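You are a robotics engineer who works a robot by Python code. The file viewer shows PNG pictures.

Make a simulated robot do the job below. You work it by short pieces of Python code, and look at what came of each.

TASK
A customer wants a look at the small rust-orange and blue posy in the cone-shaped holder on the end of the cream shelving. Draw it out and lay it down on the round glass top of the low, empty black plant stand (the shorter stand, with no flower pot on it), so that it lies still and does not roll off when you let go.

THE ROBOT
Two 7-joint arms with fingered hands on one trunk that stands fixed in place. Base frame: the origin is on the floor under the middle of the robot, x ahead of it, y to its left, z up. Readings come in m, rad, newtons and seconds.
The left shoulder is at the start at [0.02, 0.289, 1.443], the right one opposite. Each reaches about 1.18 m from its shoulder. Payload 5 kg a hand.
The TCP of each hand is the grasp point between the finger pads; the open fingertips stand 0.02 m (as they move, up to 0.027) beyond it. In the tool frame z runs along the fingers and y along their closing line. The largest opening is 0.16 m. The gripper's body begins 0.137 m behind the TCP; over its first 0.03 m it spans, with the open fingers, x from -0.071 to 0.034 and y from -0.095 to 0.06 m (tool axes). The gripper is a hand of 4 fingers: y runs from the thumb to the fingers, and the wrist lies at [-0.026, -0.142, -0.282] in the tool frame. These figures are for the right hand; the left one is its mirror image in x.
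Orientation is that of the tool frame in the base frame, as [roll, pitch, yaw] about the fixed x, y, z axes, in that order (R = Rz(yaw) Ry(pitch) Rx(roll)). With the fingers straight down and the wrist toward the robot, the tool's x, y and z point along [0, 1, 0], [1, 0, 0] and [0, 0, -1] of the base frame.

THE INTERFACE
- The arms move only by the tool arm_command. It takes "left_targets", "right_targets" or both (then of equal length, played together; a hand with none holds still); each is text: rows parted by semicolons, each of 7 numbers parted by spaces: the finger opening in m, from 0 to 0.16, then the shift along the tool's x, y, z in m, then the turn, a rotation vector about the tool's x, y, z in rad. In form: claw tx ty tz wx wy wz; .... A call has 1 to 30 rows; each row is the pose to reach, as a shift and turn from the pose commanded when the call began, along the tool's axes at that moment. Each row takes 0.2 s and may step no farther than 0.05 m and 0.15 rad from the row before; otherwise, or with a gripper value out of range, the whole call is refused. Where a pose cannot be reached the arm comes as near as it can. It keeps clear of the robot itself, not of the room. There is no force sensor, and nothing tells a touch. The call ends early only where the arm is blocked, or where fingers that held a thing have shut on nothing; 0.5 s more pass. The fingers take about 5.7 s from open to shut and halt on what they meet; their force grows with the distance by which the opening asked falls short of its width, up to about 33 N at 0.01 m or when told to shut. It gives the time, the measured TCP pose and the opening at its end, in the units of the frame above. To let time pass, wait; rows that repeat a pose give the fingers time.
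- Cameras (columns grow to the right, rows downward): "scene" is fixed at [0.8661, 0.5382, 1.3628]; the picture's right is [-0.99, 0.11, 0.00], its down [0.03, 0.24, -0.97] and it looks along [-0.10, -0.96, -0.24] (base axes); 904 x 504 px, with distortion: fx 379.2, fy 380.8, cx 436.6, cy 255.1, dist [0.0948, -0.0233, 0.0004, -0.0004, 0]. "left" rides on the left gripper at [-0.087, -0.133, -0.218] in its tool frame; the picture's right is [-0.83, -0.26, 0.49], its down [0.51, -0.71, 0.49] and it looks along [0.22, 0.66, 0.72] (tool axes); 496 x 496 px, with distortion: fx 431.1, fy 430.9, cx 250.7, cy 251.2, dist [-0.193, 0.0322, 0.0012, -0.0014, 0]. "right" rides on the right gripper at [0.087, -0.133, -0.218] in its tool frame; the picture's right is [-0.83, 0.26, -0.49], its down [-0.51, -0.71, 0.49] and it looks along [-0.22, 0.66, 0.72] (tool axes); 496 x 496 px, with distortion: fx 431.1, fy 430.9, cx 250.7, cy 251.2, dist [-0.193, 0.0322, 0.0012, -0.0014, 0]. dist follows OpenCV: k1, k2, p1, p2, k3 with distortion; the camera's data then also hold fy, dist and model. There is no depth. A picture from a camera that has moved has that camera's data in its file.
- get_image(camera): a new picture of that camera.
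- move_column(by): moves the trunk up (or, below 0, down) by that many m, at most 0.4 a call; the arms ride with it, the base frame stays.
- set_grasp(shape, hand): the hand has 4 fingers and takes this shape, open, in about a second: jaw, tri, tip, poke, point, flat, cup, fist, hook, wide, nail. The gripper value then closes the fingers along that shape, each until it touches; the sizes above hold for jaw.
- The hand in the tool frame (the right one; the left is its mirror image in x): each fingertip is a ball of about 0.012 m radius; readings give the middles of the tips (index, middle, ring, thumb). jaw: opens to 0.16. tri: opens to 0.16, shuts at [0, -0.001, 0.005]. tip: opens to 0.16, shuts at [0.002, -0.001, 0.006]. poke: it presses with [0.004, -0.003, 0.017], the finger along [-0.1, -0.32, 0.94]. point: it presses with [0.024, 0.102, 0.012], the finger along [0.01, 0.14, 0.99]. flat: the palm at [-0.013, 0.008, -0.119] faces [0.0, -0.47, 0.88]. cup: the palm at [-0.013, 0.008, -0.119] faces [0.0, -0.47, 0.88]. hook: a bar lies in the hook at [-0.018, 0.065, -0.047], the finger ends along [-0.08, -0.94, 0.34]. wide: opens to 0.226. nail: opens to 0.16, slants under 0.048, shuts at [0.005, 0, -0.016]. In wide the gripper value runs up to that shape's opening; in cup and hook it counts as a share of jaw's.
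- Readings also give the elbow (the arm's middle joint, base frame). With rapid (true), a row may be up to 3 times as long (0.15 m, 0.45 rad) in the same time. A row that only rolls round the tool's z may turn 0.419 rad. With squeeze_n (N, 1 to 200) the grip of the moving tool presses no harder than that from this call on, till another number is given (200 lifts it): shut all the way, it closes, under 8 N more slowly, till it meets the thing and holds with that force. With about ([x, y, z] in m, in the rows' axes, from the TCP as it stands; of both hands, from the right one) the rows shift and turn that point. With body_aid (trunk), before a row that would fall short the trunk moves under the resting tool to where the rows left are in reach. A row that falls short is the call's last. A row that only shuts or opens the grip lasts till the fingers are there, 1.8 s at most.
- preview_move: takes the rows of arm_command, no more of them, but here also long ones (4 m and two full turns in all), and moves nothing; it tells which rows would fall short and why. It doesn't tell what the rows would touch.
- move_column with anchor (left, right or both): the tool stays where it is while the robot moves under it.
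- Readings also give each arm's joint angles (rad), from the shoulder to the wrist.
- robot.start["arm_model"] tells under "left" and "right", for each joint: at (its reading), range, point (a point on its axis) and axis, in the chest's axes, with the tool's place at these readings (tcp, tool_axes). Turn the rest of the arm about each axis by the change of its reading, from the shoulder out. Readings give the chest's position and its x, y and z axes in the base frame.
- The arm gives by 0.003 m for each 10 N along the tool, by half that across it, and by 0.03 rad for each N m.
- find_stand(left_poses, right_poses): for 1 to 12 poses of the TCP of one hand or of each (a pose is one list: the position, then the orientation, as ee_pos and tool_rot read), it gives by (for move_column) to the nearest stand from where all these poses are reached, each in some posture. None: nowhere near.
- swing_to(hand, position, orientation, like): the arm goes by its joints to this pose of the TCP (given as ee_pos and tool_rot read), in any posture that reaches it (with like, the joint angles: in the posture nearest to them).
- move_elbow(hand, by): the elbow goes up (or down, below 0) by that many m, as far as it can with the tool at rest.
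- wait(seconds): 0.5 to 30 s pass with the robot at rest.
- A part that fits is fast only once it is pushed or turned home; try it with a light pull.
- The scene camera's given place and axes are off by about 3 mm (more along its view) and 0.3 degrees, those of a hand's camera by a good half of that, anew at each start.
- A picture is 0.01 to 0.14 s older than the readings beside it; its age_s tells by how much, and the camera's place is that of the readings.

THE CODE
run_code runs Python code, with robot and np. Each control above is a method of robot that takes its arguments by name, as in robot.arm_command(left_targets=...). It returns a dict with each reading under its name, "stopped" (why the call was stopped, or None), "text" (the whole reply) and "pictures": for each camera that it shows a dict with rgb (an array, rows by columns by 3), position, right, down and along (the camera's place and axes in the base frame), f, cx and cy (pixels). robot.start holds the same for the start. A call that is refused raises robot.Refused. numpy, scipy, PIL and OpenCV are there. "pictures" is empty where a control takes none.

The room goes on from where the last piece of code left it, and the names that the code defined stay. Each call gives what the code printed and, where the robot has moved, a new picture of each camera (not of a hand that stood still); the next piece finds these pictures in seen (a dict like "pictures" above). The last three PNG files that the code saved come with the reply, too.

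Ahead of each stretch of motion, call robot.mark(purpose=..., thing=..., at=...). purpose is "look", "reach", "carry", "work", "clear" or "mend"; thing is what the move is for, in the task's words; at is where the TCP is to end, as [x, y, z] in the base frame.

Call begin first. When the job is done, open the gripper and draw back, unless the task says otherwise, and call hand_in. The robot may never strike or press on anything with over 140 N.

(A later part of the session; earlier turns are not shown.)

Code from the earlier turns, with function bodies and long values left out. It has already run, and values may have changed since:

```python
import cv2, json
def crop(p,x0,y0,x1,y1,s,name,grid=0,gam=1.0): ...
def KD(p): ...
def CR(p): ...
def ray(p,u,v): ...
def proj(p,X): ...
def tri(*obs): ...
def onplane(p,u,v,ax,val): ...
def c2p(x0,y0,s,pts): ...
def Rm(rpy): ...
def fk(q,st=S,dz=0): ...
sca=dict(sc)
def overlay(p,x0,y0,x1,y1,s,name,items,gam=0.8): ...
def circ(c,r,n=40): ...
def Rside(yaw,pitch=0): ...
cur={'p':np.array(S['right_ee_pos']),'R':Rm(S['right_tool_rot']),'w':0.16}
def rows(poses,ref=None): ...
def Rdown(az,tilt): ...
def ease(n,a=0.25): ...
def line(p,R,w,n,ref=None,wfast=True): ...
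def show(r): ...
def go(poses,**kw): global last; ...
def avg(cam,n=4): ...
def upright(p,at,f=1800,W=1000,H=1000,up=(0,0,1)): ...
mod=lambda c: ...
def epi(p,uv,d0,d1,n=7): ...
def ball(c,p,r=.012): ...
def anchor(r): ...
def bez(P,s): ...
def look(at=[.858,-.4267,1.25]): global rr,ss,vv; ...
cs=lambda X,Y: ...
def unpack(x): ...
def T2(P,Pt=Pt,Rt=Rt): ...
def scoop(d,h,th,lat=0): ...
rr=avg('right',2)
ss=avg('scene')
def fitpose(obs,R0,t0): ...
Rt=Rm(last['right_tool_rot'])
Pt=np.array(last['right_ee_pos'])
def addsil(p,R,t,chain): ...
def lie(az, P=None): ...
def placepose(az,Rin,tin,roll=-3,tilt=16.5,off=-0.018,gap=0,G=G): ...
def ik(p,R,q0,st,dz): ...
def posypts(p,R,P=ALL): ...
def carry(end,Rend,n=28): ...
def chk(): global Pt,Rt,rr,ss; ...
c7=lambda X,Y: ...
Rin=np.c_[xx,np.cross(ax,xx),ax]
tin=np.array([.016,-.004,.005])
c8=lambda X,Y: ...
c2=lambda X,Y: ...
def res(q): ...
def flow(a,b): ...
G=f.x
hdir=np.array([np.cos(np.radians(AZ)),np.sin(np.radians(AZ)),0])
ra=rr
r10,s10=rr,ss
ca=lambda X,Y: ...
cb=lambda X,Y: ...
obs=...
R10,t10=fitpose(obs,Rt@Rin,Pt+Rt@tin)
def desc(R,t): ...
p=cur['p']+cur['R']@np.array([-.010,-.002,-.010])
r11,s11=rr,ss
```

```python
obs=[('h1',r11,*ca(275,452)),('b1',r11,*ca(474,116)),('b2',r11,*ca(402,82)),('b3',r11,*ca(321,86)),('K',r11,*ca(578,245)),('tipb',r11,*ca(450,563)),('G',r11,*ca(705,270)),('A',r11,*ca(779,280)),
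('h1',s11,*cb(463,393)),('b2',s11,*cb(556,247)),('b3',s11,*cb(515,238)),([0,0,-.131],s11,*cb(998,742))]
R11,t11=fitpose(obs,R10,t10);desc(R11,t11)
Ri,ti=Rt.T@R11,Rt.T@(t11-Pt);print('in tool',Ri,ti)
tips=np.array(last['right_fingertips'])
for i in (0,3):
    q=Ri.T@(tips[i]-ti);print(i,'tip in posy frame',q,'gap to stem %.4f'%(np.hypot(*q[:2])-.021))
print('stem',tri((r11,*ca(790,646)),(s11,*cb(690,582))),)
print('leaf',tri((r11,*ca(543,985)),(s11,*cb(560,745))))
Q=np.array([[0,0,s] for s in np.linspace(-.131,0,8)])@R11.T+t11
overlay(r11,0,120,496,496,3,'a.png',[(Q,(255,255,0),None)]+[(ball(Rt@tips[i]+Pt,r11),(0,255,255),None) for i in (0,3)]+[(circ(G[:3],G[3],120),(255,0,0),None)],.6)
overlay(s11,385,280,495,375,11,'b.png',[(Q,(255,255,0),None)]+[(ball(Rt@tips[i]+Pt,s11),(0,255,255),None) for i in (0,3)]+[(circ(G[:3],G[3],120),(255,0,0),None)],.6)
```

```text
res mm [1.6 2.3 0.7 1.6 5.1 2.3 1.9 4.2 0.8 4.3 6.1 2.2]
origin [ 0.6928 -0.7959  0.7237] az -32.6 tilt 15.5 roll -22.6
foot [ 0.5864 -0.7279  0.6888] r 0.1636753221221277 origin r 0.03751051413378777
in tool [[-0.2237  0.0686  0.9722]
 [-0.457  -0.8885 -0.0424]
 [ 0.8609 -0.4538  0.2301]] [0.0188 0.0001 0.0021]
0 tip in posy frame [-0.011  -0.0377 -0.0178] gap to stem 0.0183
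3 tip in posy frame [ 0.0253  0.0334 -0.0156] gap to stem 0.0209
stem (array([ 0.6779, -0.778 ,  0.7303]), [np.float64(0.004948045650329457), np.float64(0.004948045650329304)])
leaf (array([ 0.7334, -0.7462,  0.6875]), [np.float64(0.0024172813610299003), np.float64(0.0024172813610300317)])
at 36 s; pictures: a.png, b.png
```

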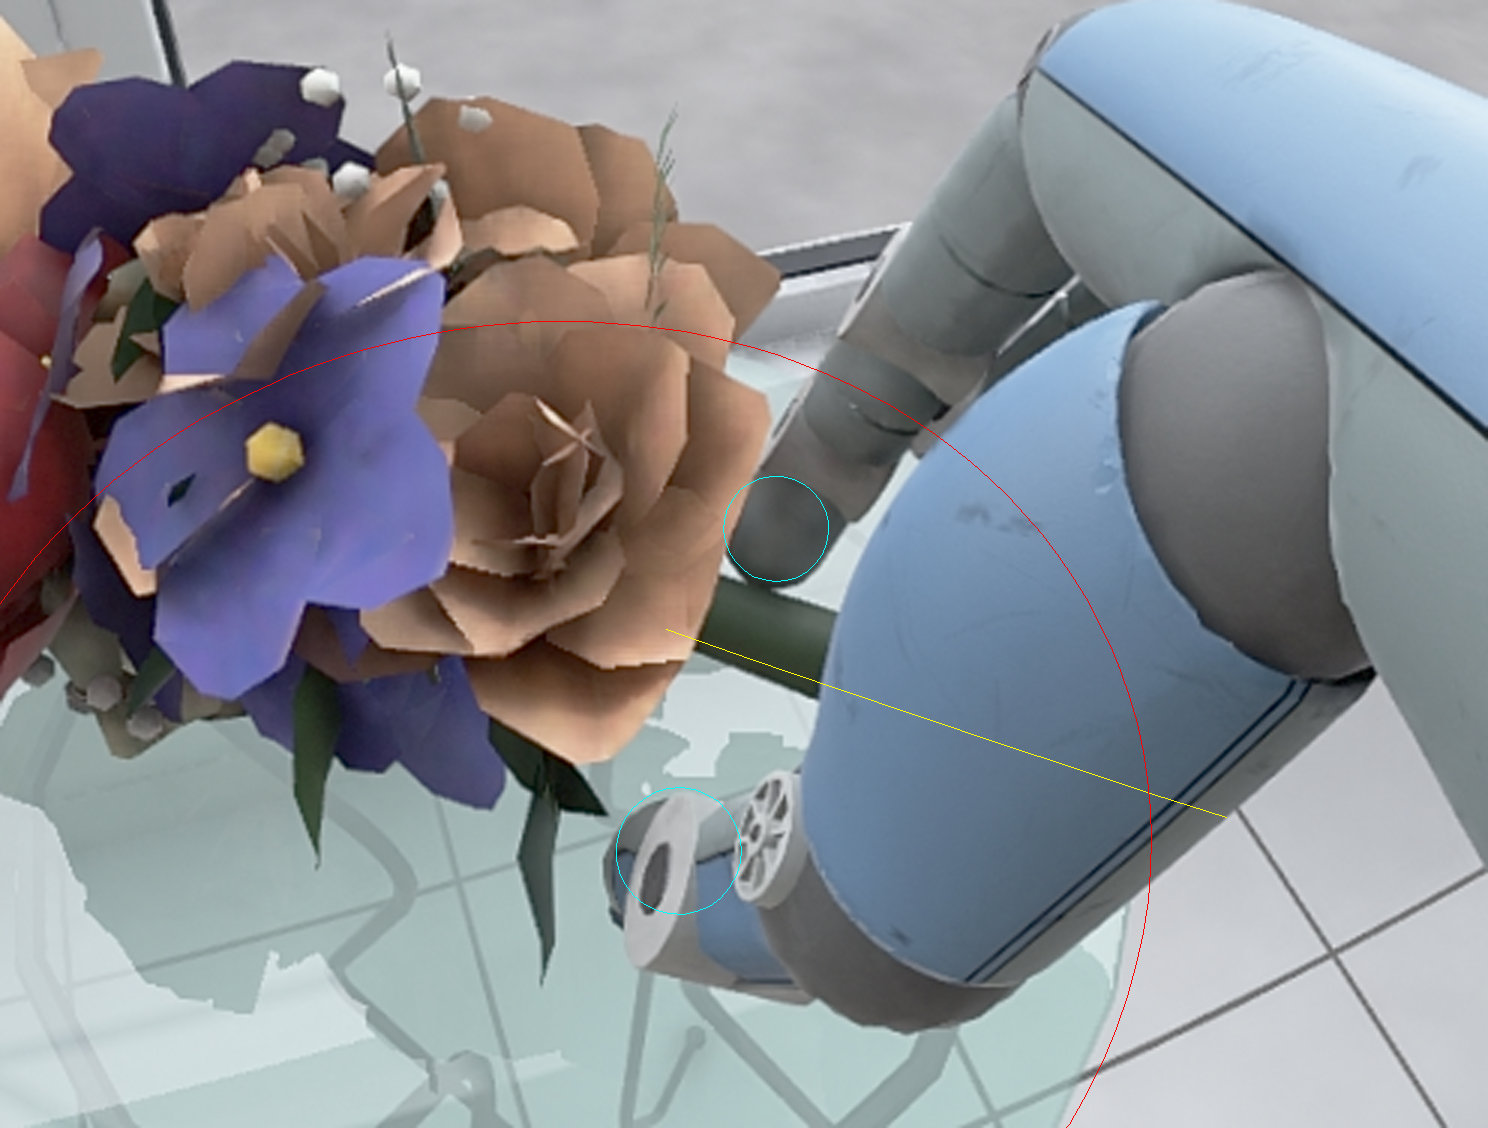

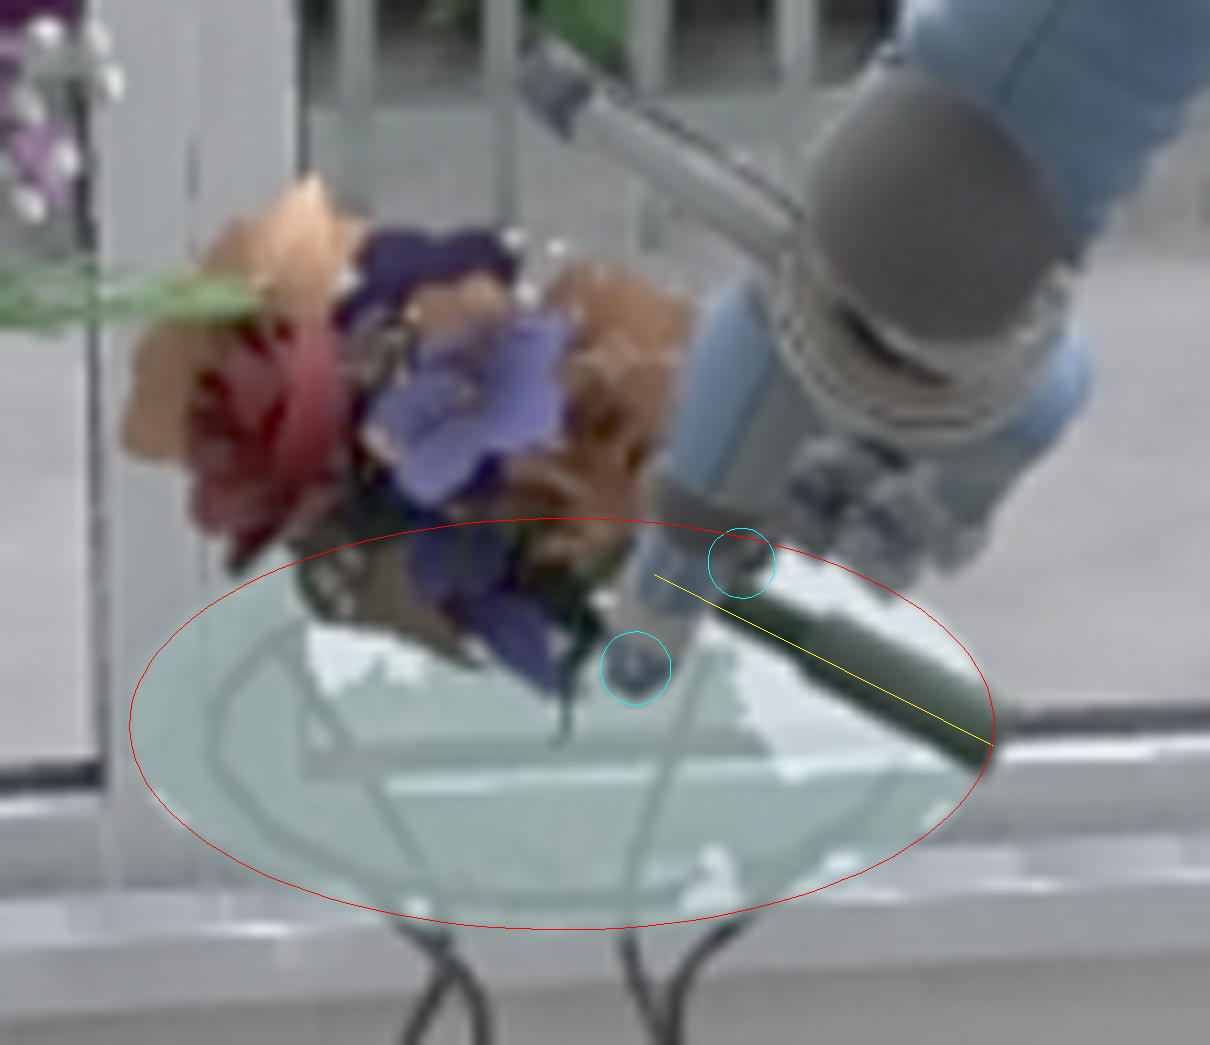

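```python
p=cur['p']-0.022*hdir+[0,0,.002]
robot.mark(purpose='clear',thing='rust-orange and blue posy',at=p.tolist())
r=go(line(p,cur['R'],.06,6));chk();ra=rr;chk();print(flow(ra,rr))
r12,s12=rr,ss
crop(r12,0,120,496,496,3,'a.png',20,0.6)
crop(s12,385,280,495,375,11,'b.png',5,0.6)
```

```text
stopped None
time_s 37.6
right_ee_pos [0.6584, -0.7735, 0.7174]
right_tool_rot [3.066, -0.505, -0.594]
right_width 0.0581
right_fingertips [[-0.0006, 0.0415, 0.0075], [-0.0159, -0.0067, -0.0742], [-0.0451, -0.0107, -0.0871], [0.0001, -0.0445, 0.0054]]
right_joint angles [1.285, 0.449, 0.237, 0.826, 1.576, 0.864, 0.045]
right_elbow [0.4007, -0.4764, 1.2982]
left_ee_pos [0.7087, -0.0873, 1.4705]
chest position [0.0107, -0.005, 1.4423]
trunk travel left (down, up) [-0.444, 0.246]
err [ 0.0019 -0.0015 -0.0002] [0.0004 0.0026 0.0063]
[(0, 0, 1.0), (0, 0, 1.0), (0, 0, 1.0), (0, 0, 1.0), (0, 0, 1.0), (0, 0, 1.0), (0, 0, 1.0)]
at 38 s; pictures: scene, right, a.png, b.png
```

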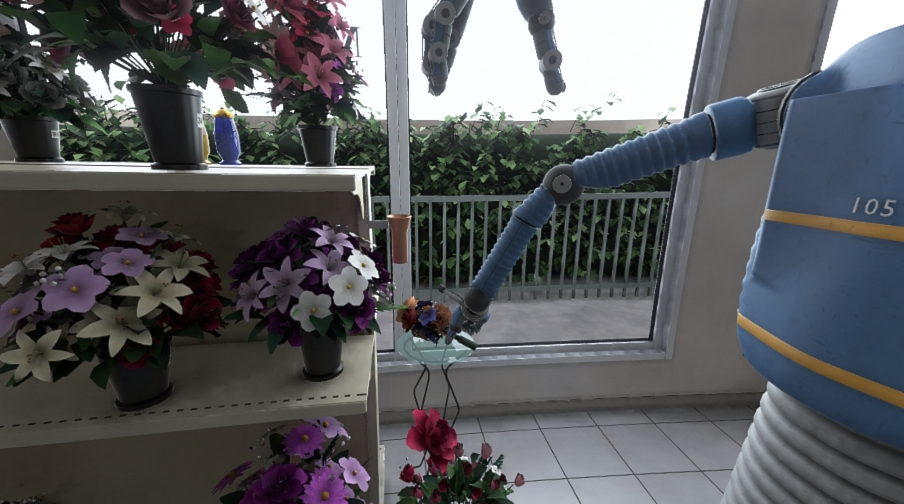

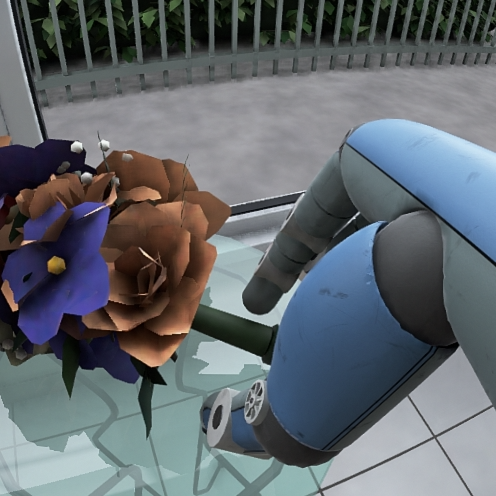

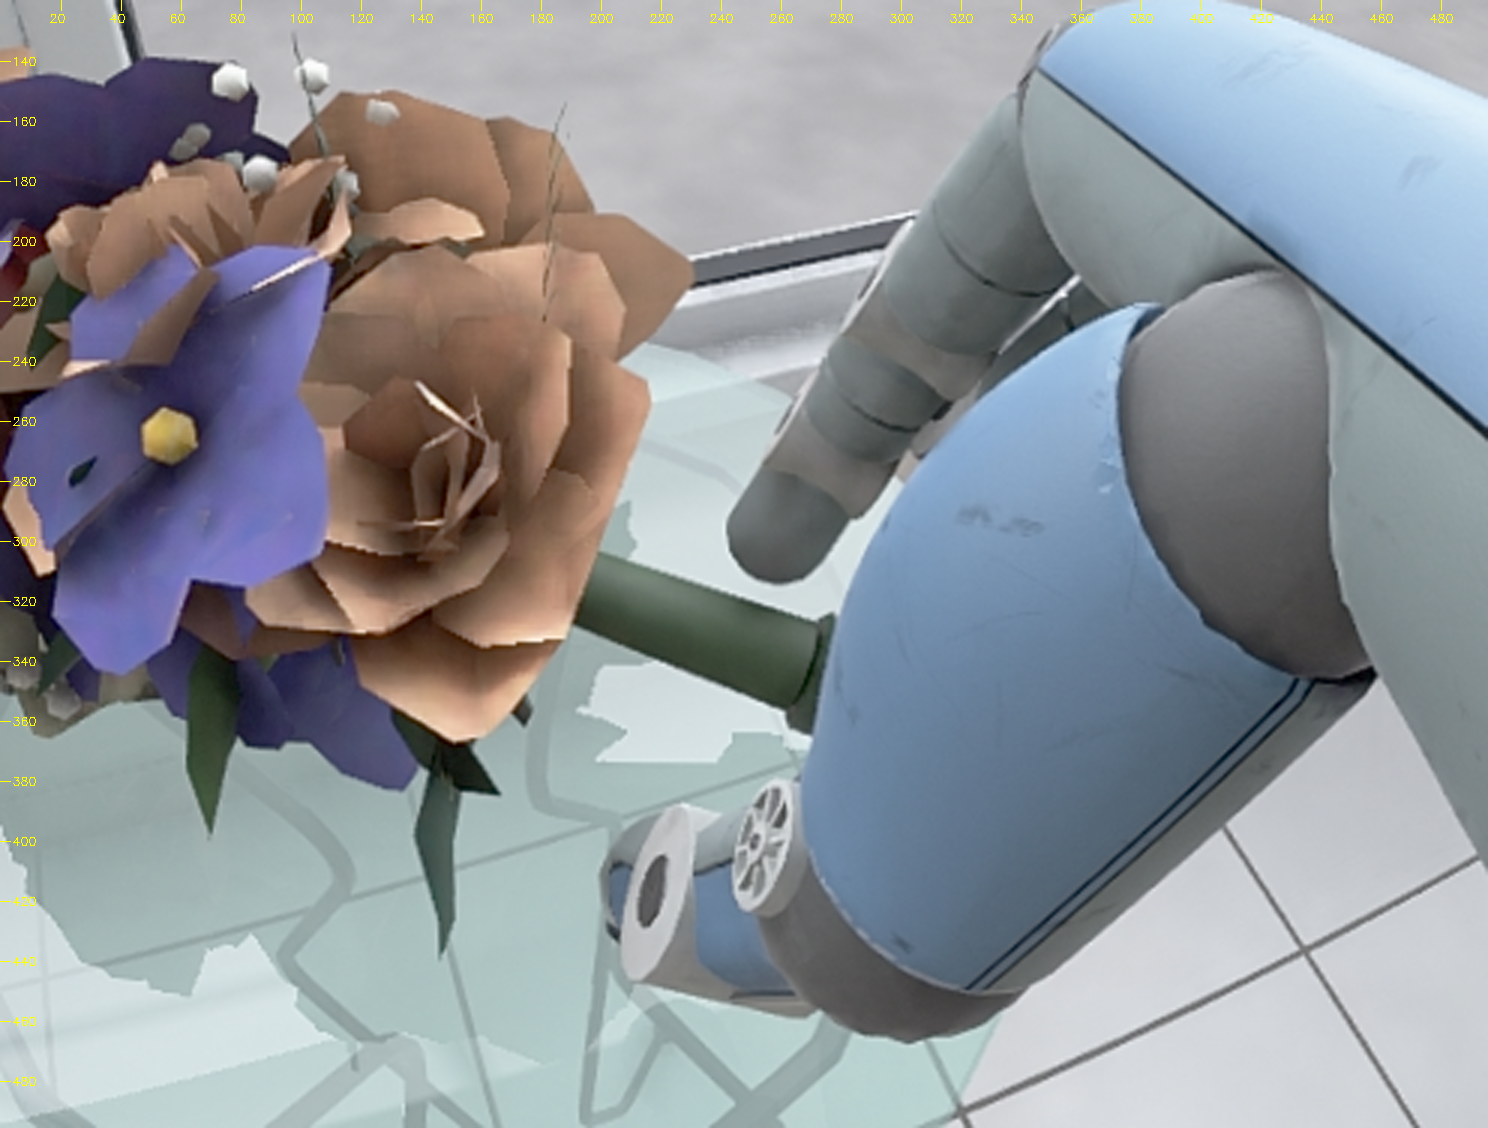

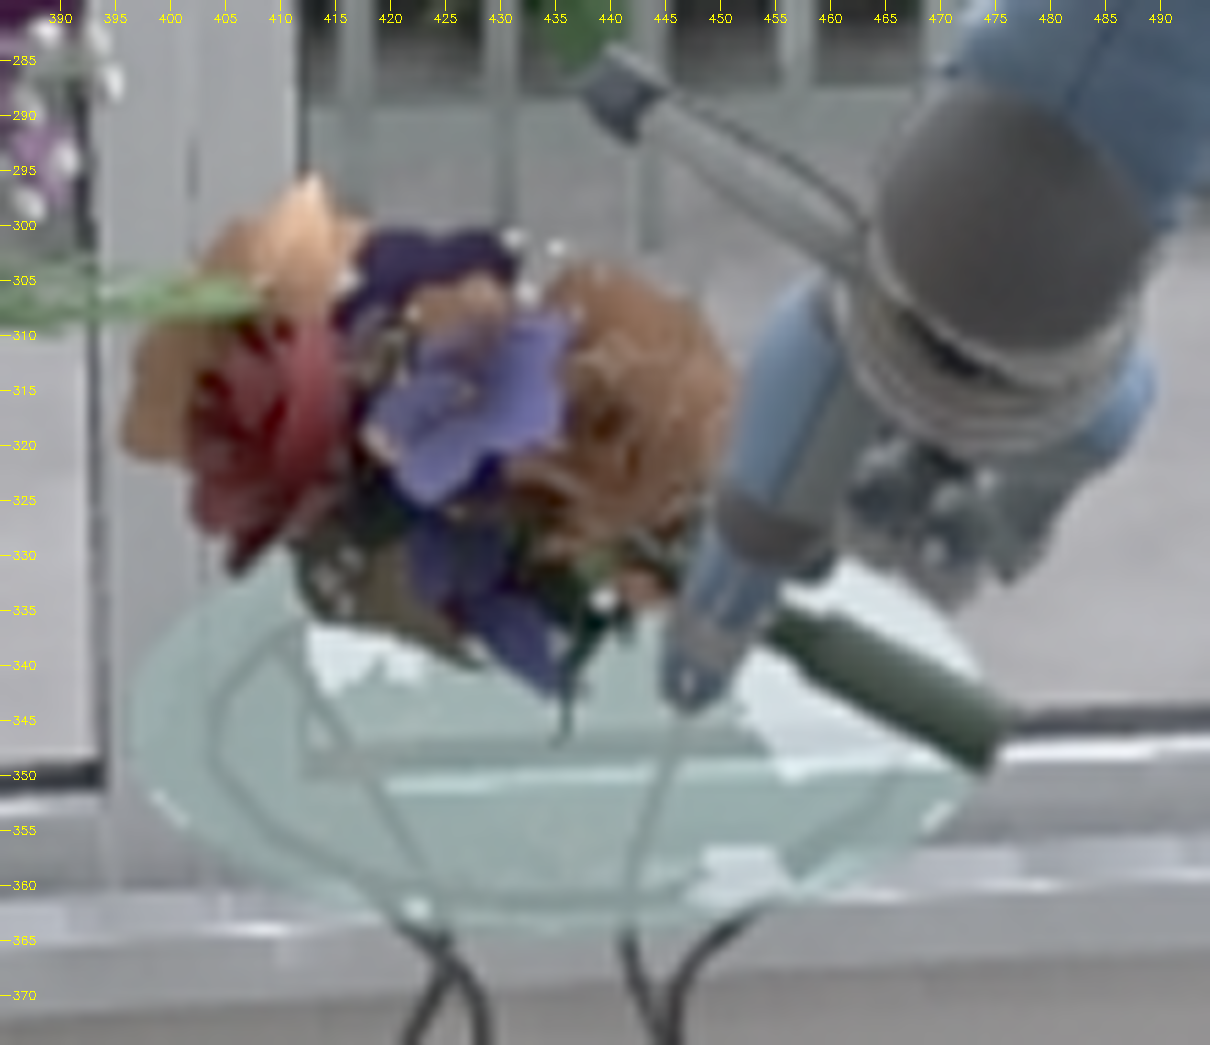

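```python
p=cur['p']-0.11*hdir+[0,0,.22]
pl=line(p,cur['R'],.16,18)
print(robot.preview_move(right_targets=rows(pl))['text'])
robot.mark(purpose='clear',thing='rust-orange and blue posy',at=p.tolist())
r=go(pl);s13=avg('scene')
w=robot.wait(seconds=2);print(w['right_width'])
s14=avg('scene')
for a,b in((s12,s13),(s13,s14)):
    A,B=[cv2.cvtColor(x['rgb'].astype(np.float32),cv2.COLOR_RGB2GRAY)[296:348,394:442] for x in (a,b)]
    print(cv2.phaseCorrelate(A,B),np.abs(A-B).mean())
crop(s14,385,280,495,375,11,'b.png',5,0.6)
crop({'rgb':np.clip(np.abs(s14['rgb']-sca['rgb'])*3,0,255)},0,0,904,504,1,'a.png')
```

```text
every row is in reach
right fingertips at the last pose, as now bent (base frame): [[0.543, -0.749, 0.934], [0.531, -0.675, 0.993], [0.508, -0.652, 0.99], [0.593, -0.678, 0.93]]
stopped None
time_s 42.0
right_ee_pos [0.5654, -0.7117, 0.9377]
right_tool_rot [3.064, -0.503, -0.593]
right_width 0.1476
right_fingertips [[0.0004, 0.0881, 0.0051], [-0.0159, -0.0067, -0.0742], [-0.0451, -0.0107, -0.0871], [-0.0002, -0.0936, 0.0028]]
right_joint angles [1.969, 0.475, -0.031, 1.754, 1.354, 0.949, 0.44]
right_elbow [0.4, -0.4961, 1.5644]
left_ee_pos [0.7086, -0.0873, 1.4706]
chest position [0.0115, -0.0042, 1.4423]
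trunk travel left (down, up) [-0.444, 0.246]
err [0.0012 0.0004 0.0001] [-0.0011  0.0007  0.0053]
0.1476
((0.02633000986272549, -0.007616692614824672), 0.9910060236759392) 1.7865309
((-0.011731566840328611, 0.0020280861331336553), 1.0012557183242874) 0.3788253
at 50 s; pictures: scene, right, b.png, a.png
```

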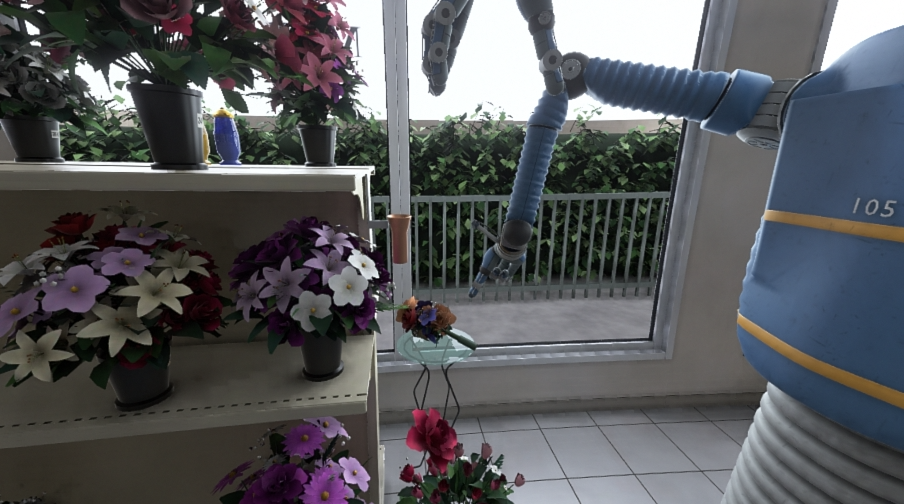

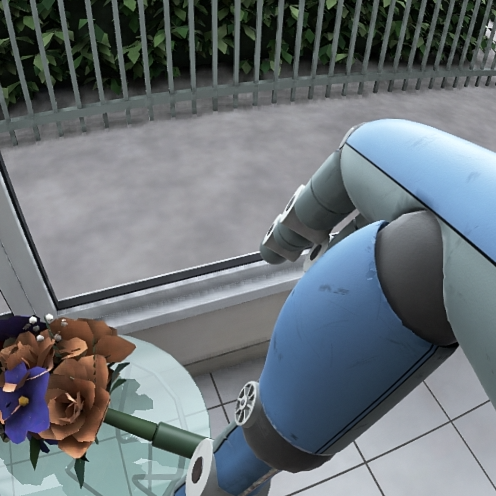

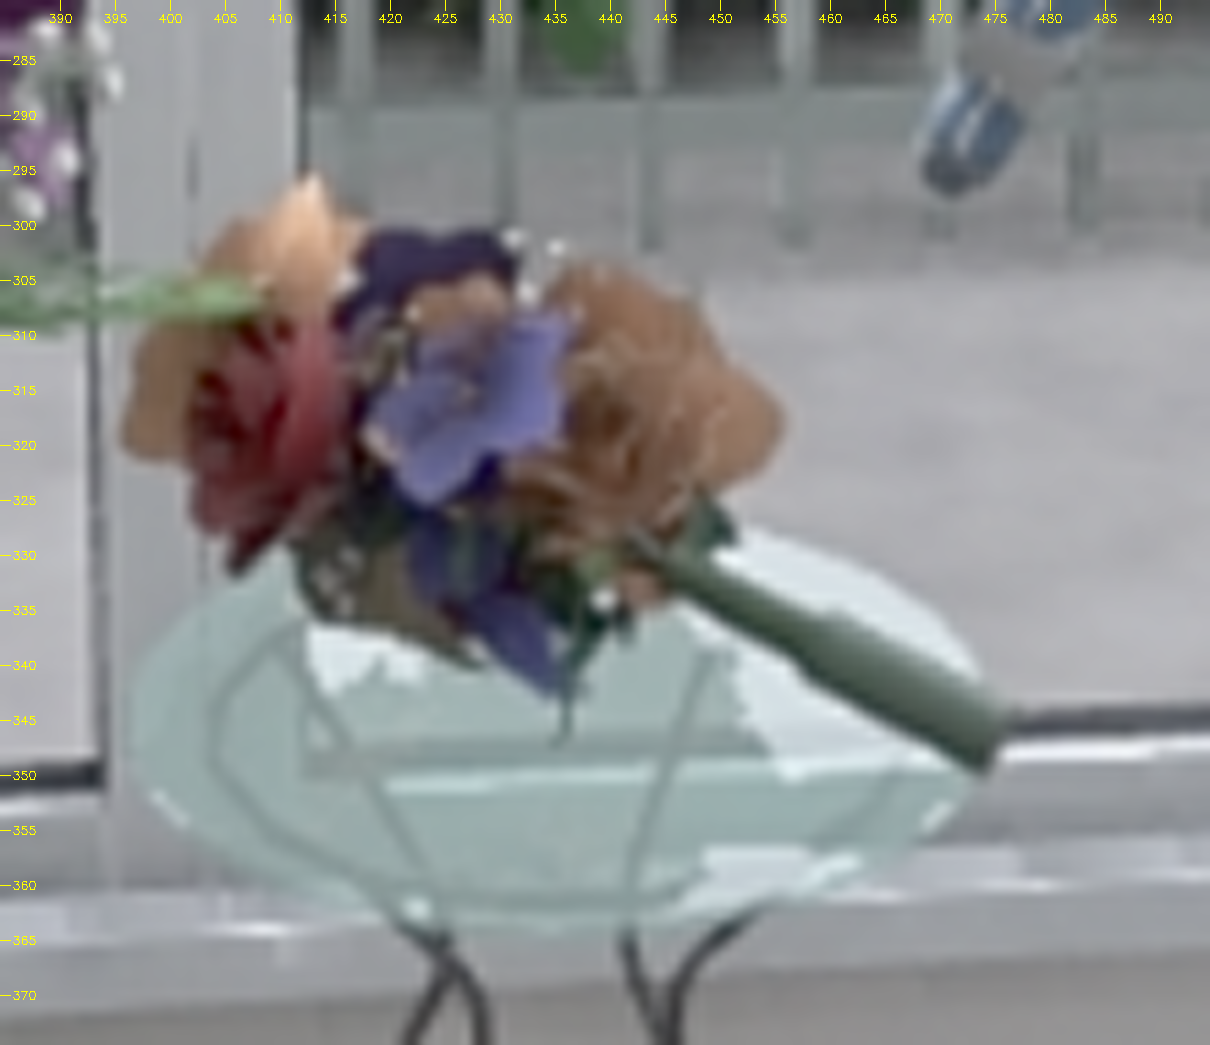

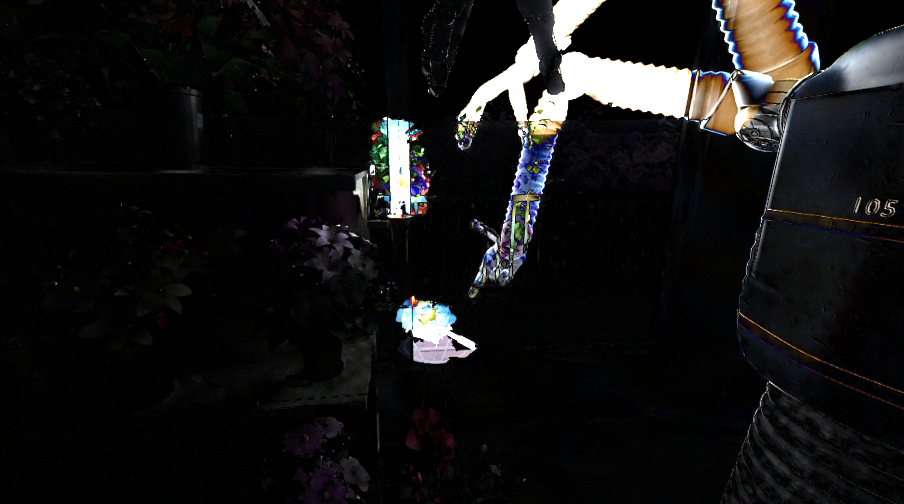

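```python
import time
print(w['time_s'],w['right_fingertips'],w['right_ee_pos'])
a=avg('right',2);time.sleep(1.5);b=avg('right',2);s15=avg('scene')
gr_=lambda x:cv2.cvtColor(x['rgb'].astype(np.float32),cv2.COLOR_RGB2GRAY)
for n,x in (('seen',seen['right']),('a',a)):
    print(n,'posy',cv2.phaseCorrelate(gr_(x)[315:470,0:190].copy(),gr_(b)[315:470,0:190].copy()),'fence',cv2.phaseCorrelate(gr_(x)[0:120,100:400].copy(),gr_(b)[0:120,100:400].copy()))
print(cv2.phaseCorrelate(gr_(s13)[296:352,394:480].copy(),gr_(s15)[296:352,394:480].copy()))
crop({'rgb':np.hstack([b['rgb'],np.clip(np.abs(b['rgb']-seen['right']['rgb'])*8,0,255)])},0,0,992,496,2,'a.png')
```

```text
47.2 [[0.0004, 0.0881, 0.0051], [-0.0159, -0.0067, -0.0742], [-0.0451, -0.0107, -0.0871], [-0.0002, -0.0936, 0.0028]] [0.5654, -0.7115, 0.9372]
seen posy ((0.009605834727125284, -0.01816242555413794), 0.9949388962859909) fence ((-0.00953707463386877, -0.010376855275829655), 0.9954558119244046)
a posy ((-0.0013072096514861187, -0.0009133803015686226), 0.9969251984730363) fence ((-0.005988782162148709, -0.002236679144481002), 0.999533107943005)
((-0.0011205043432696016, 0.003917737805242183), 1.0008444688717524)
at 58 s; pictures: a.png
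```

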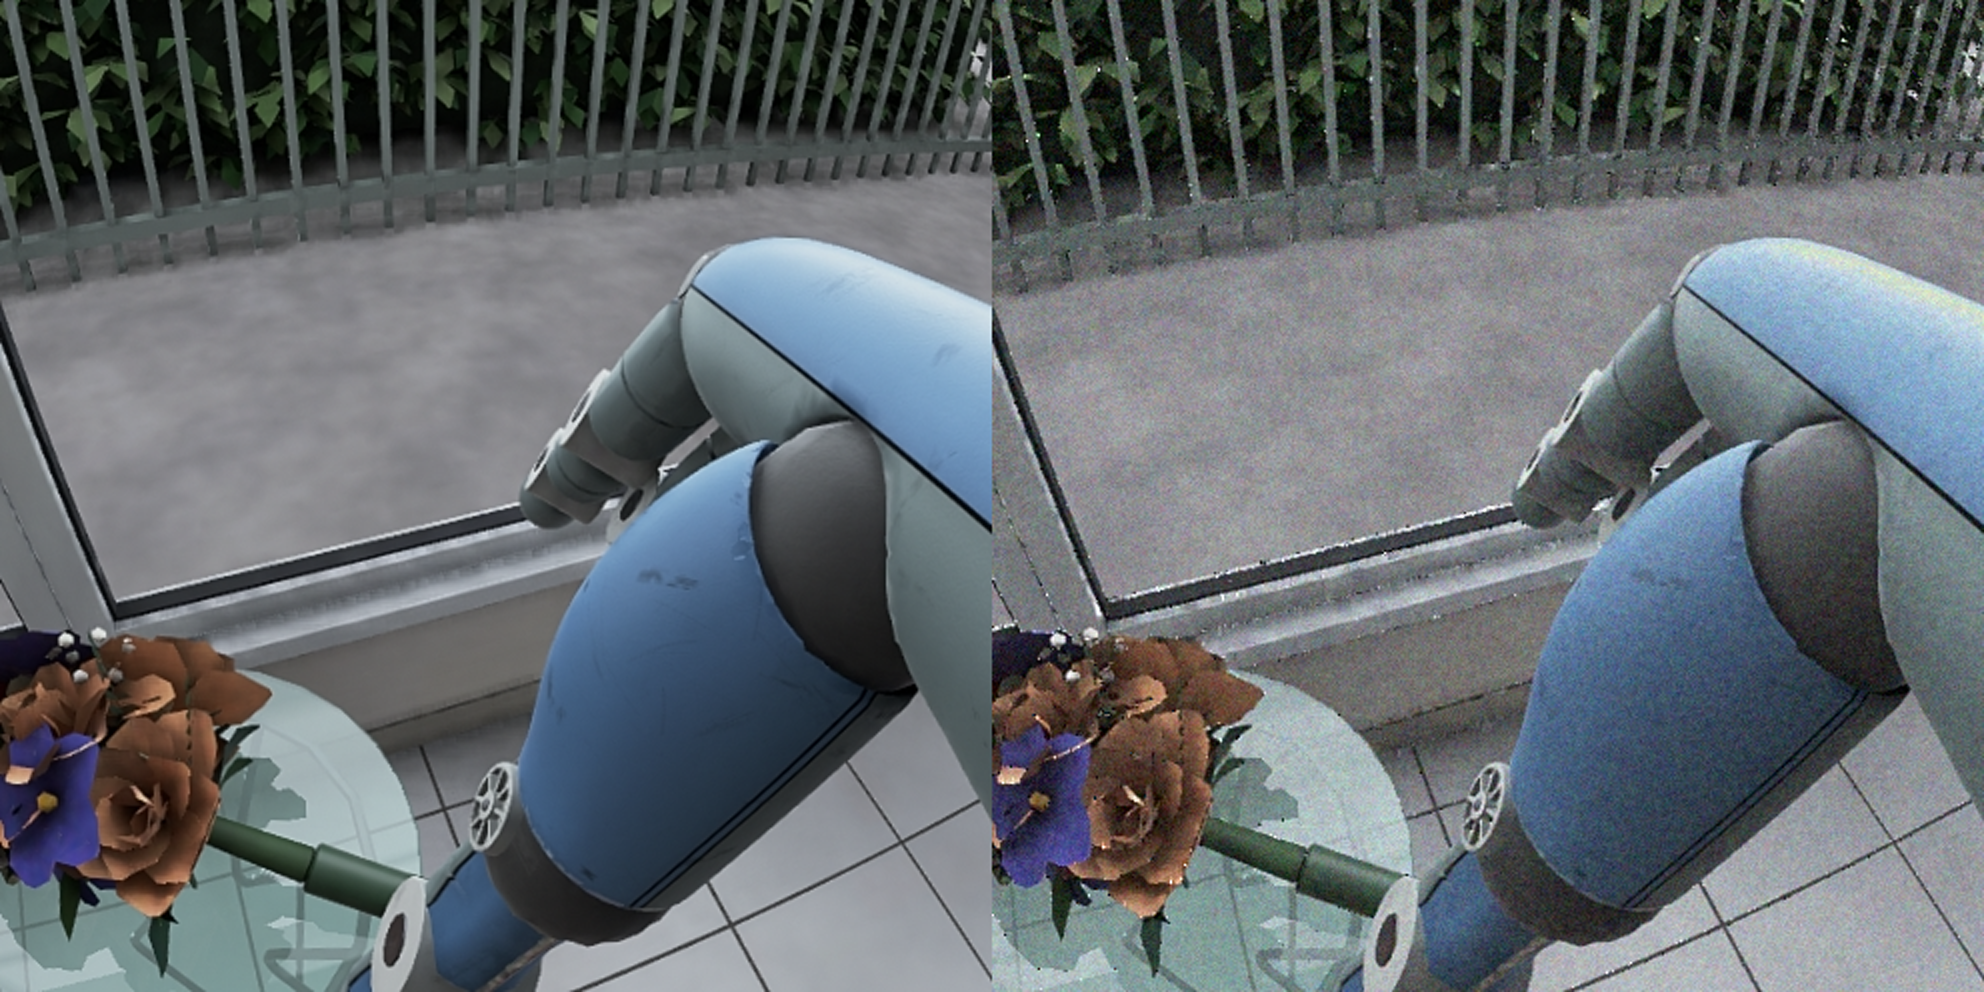

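Request:
hand_in()

```text
Handed in.
```

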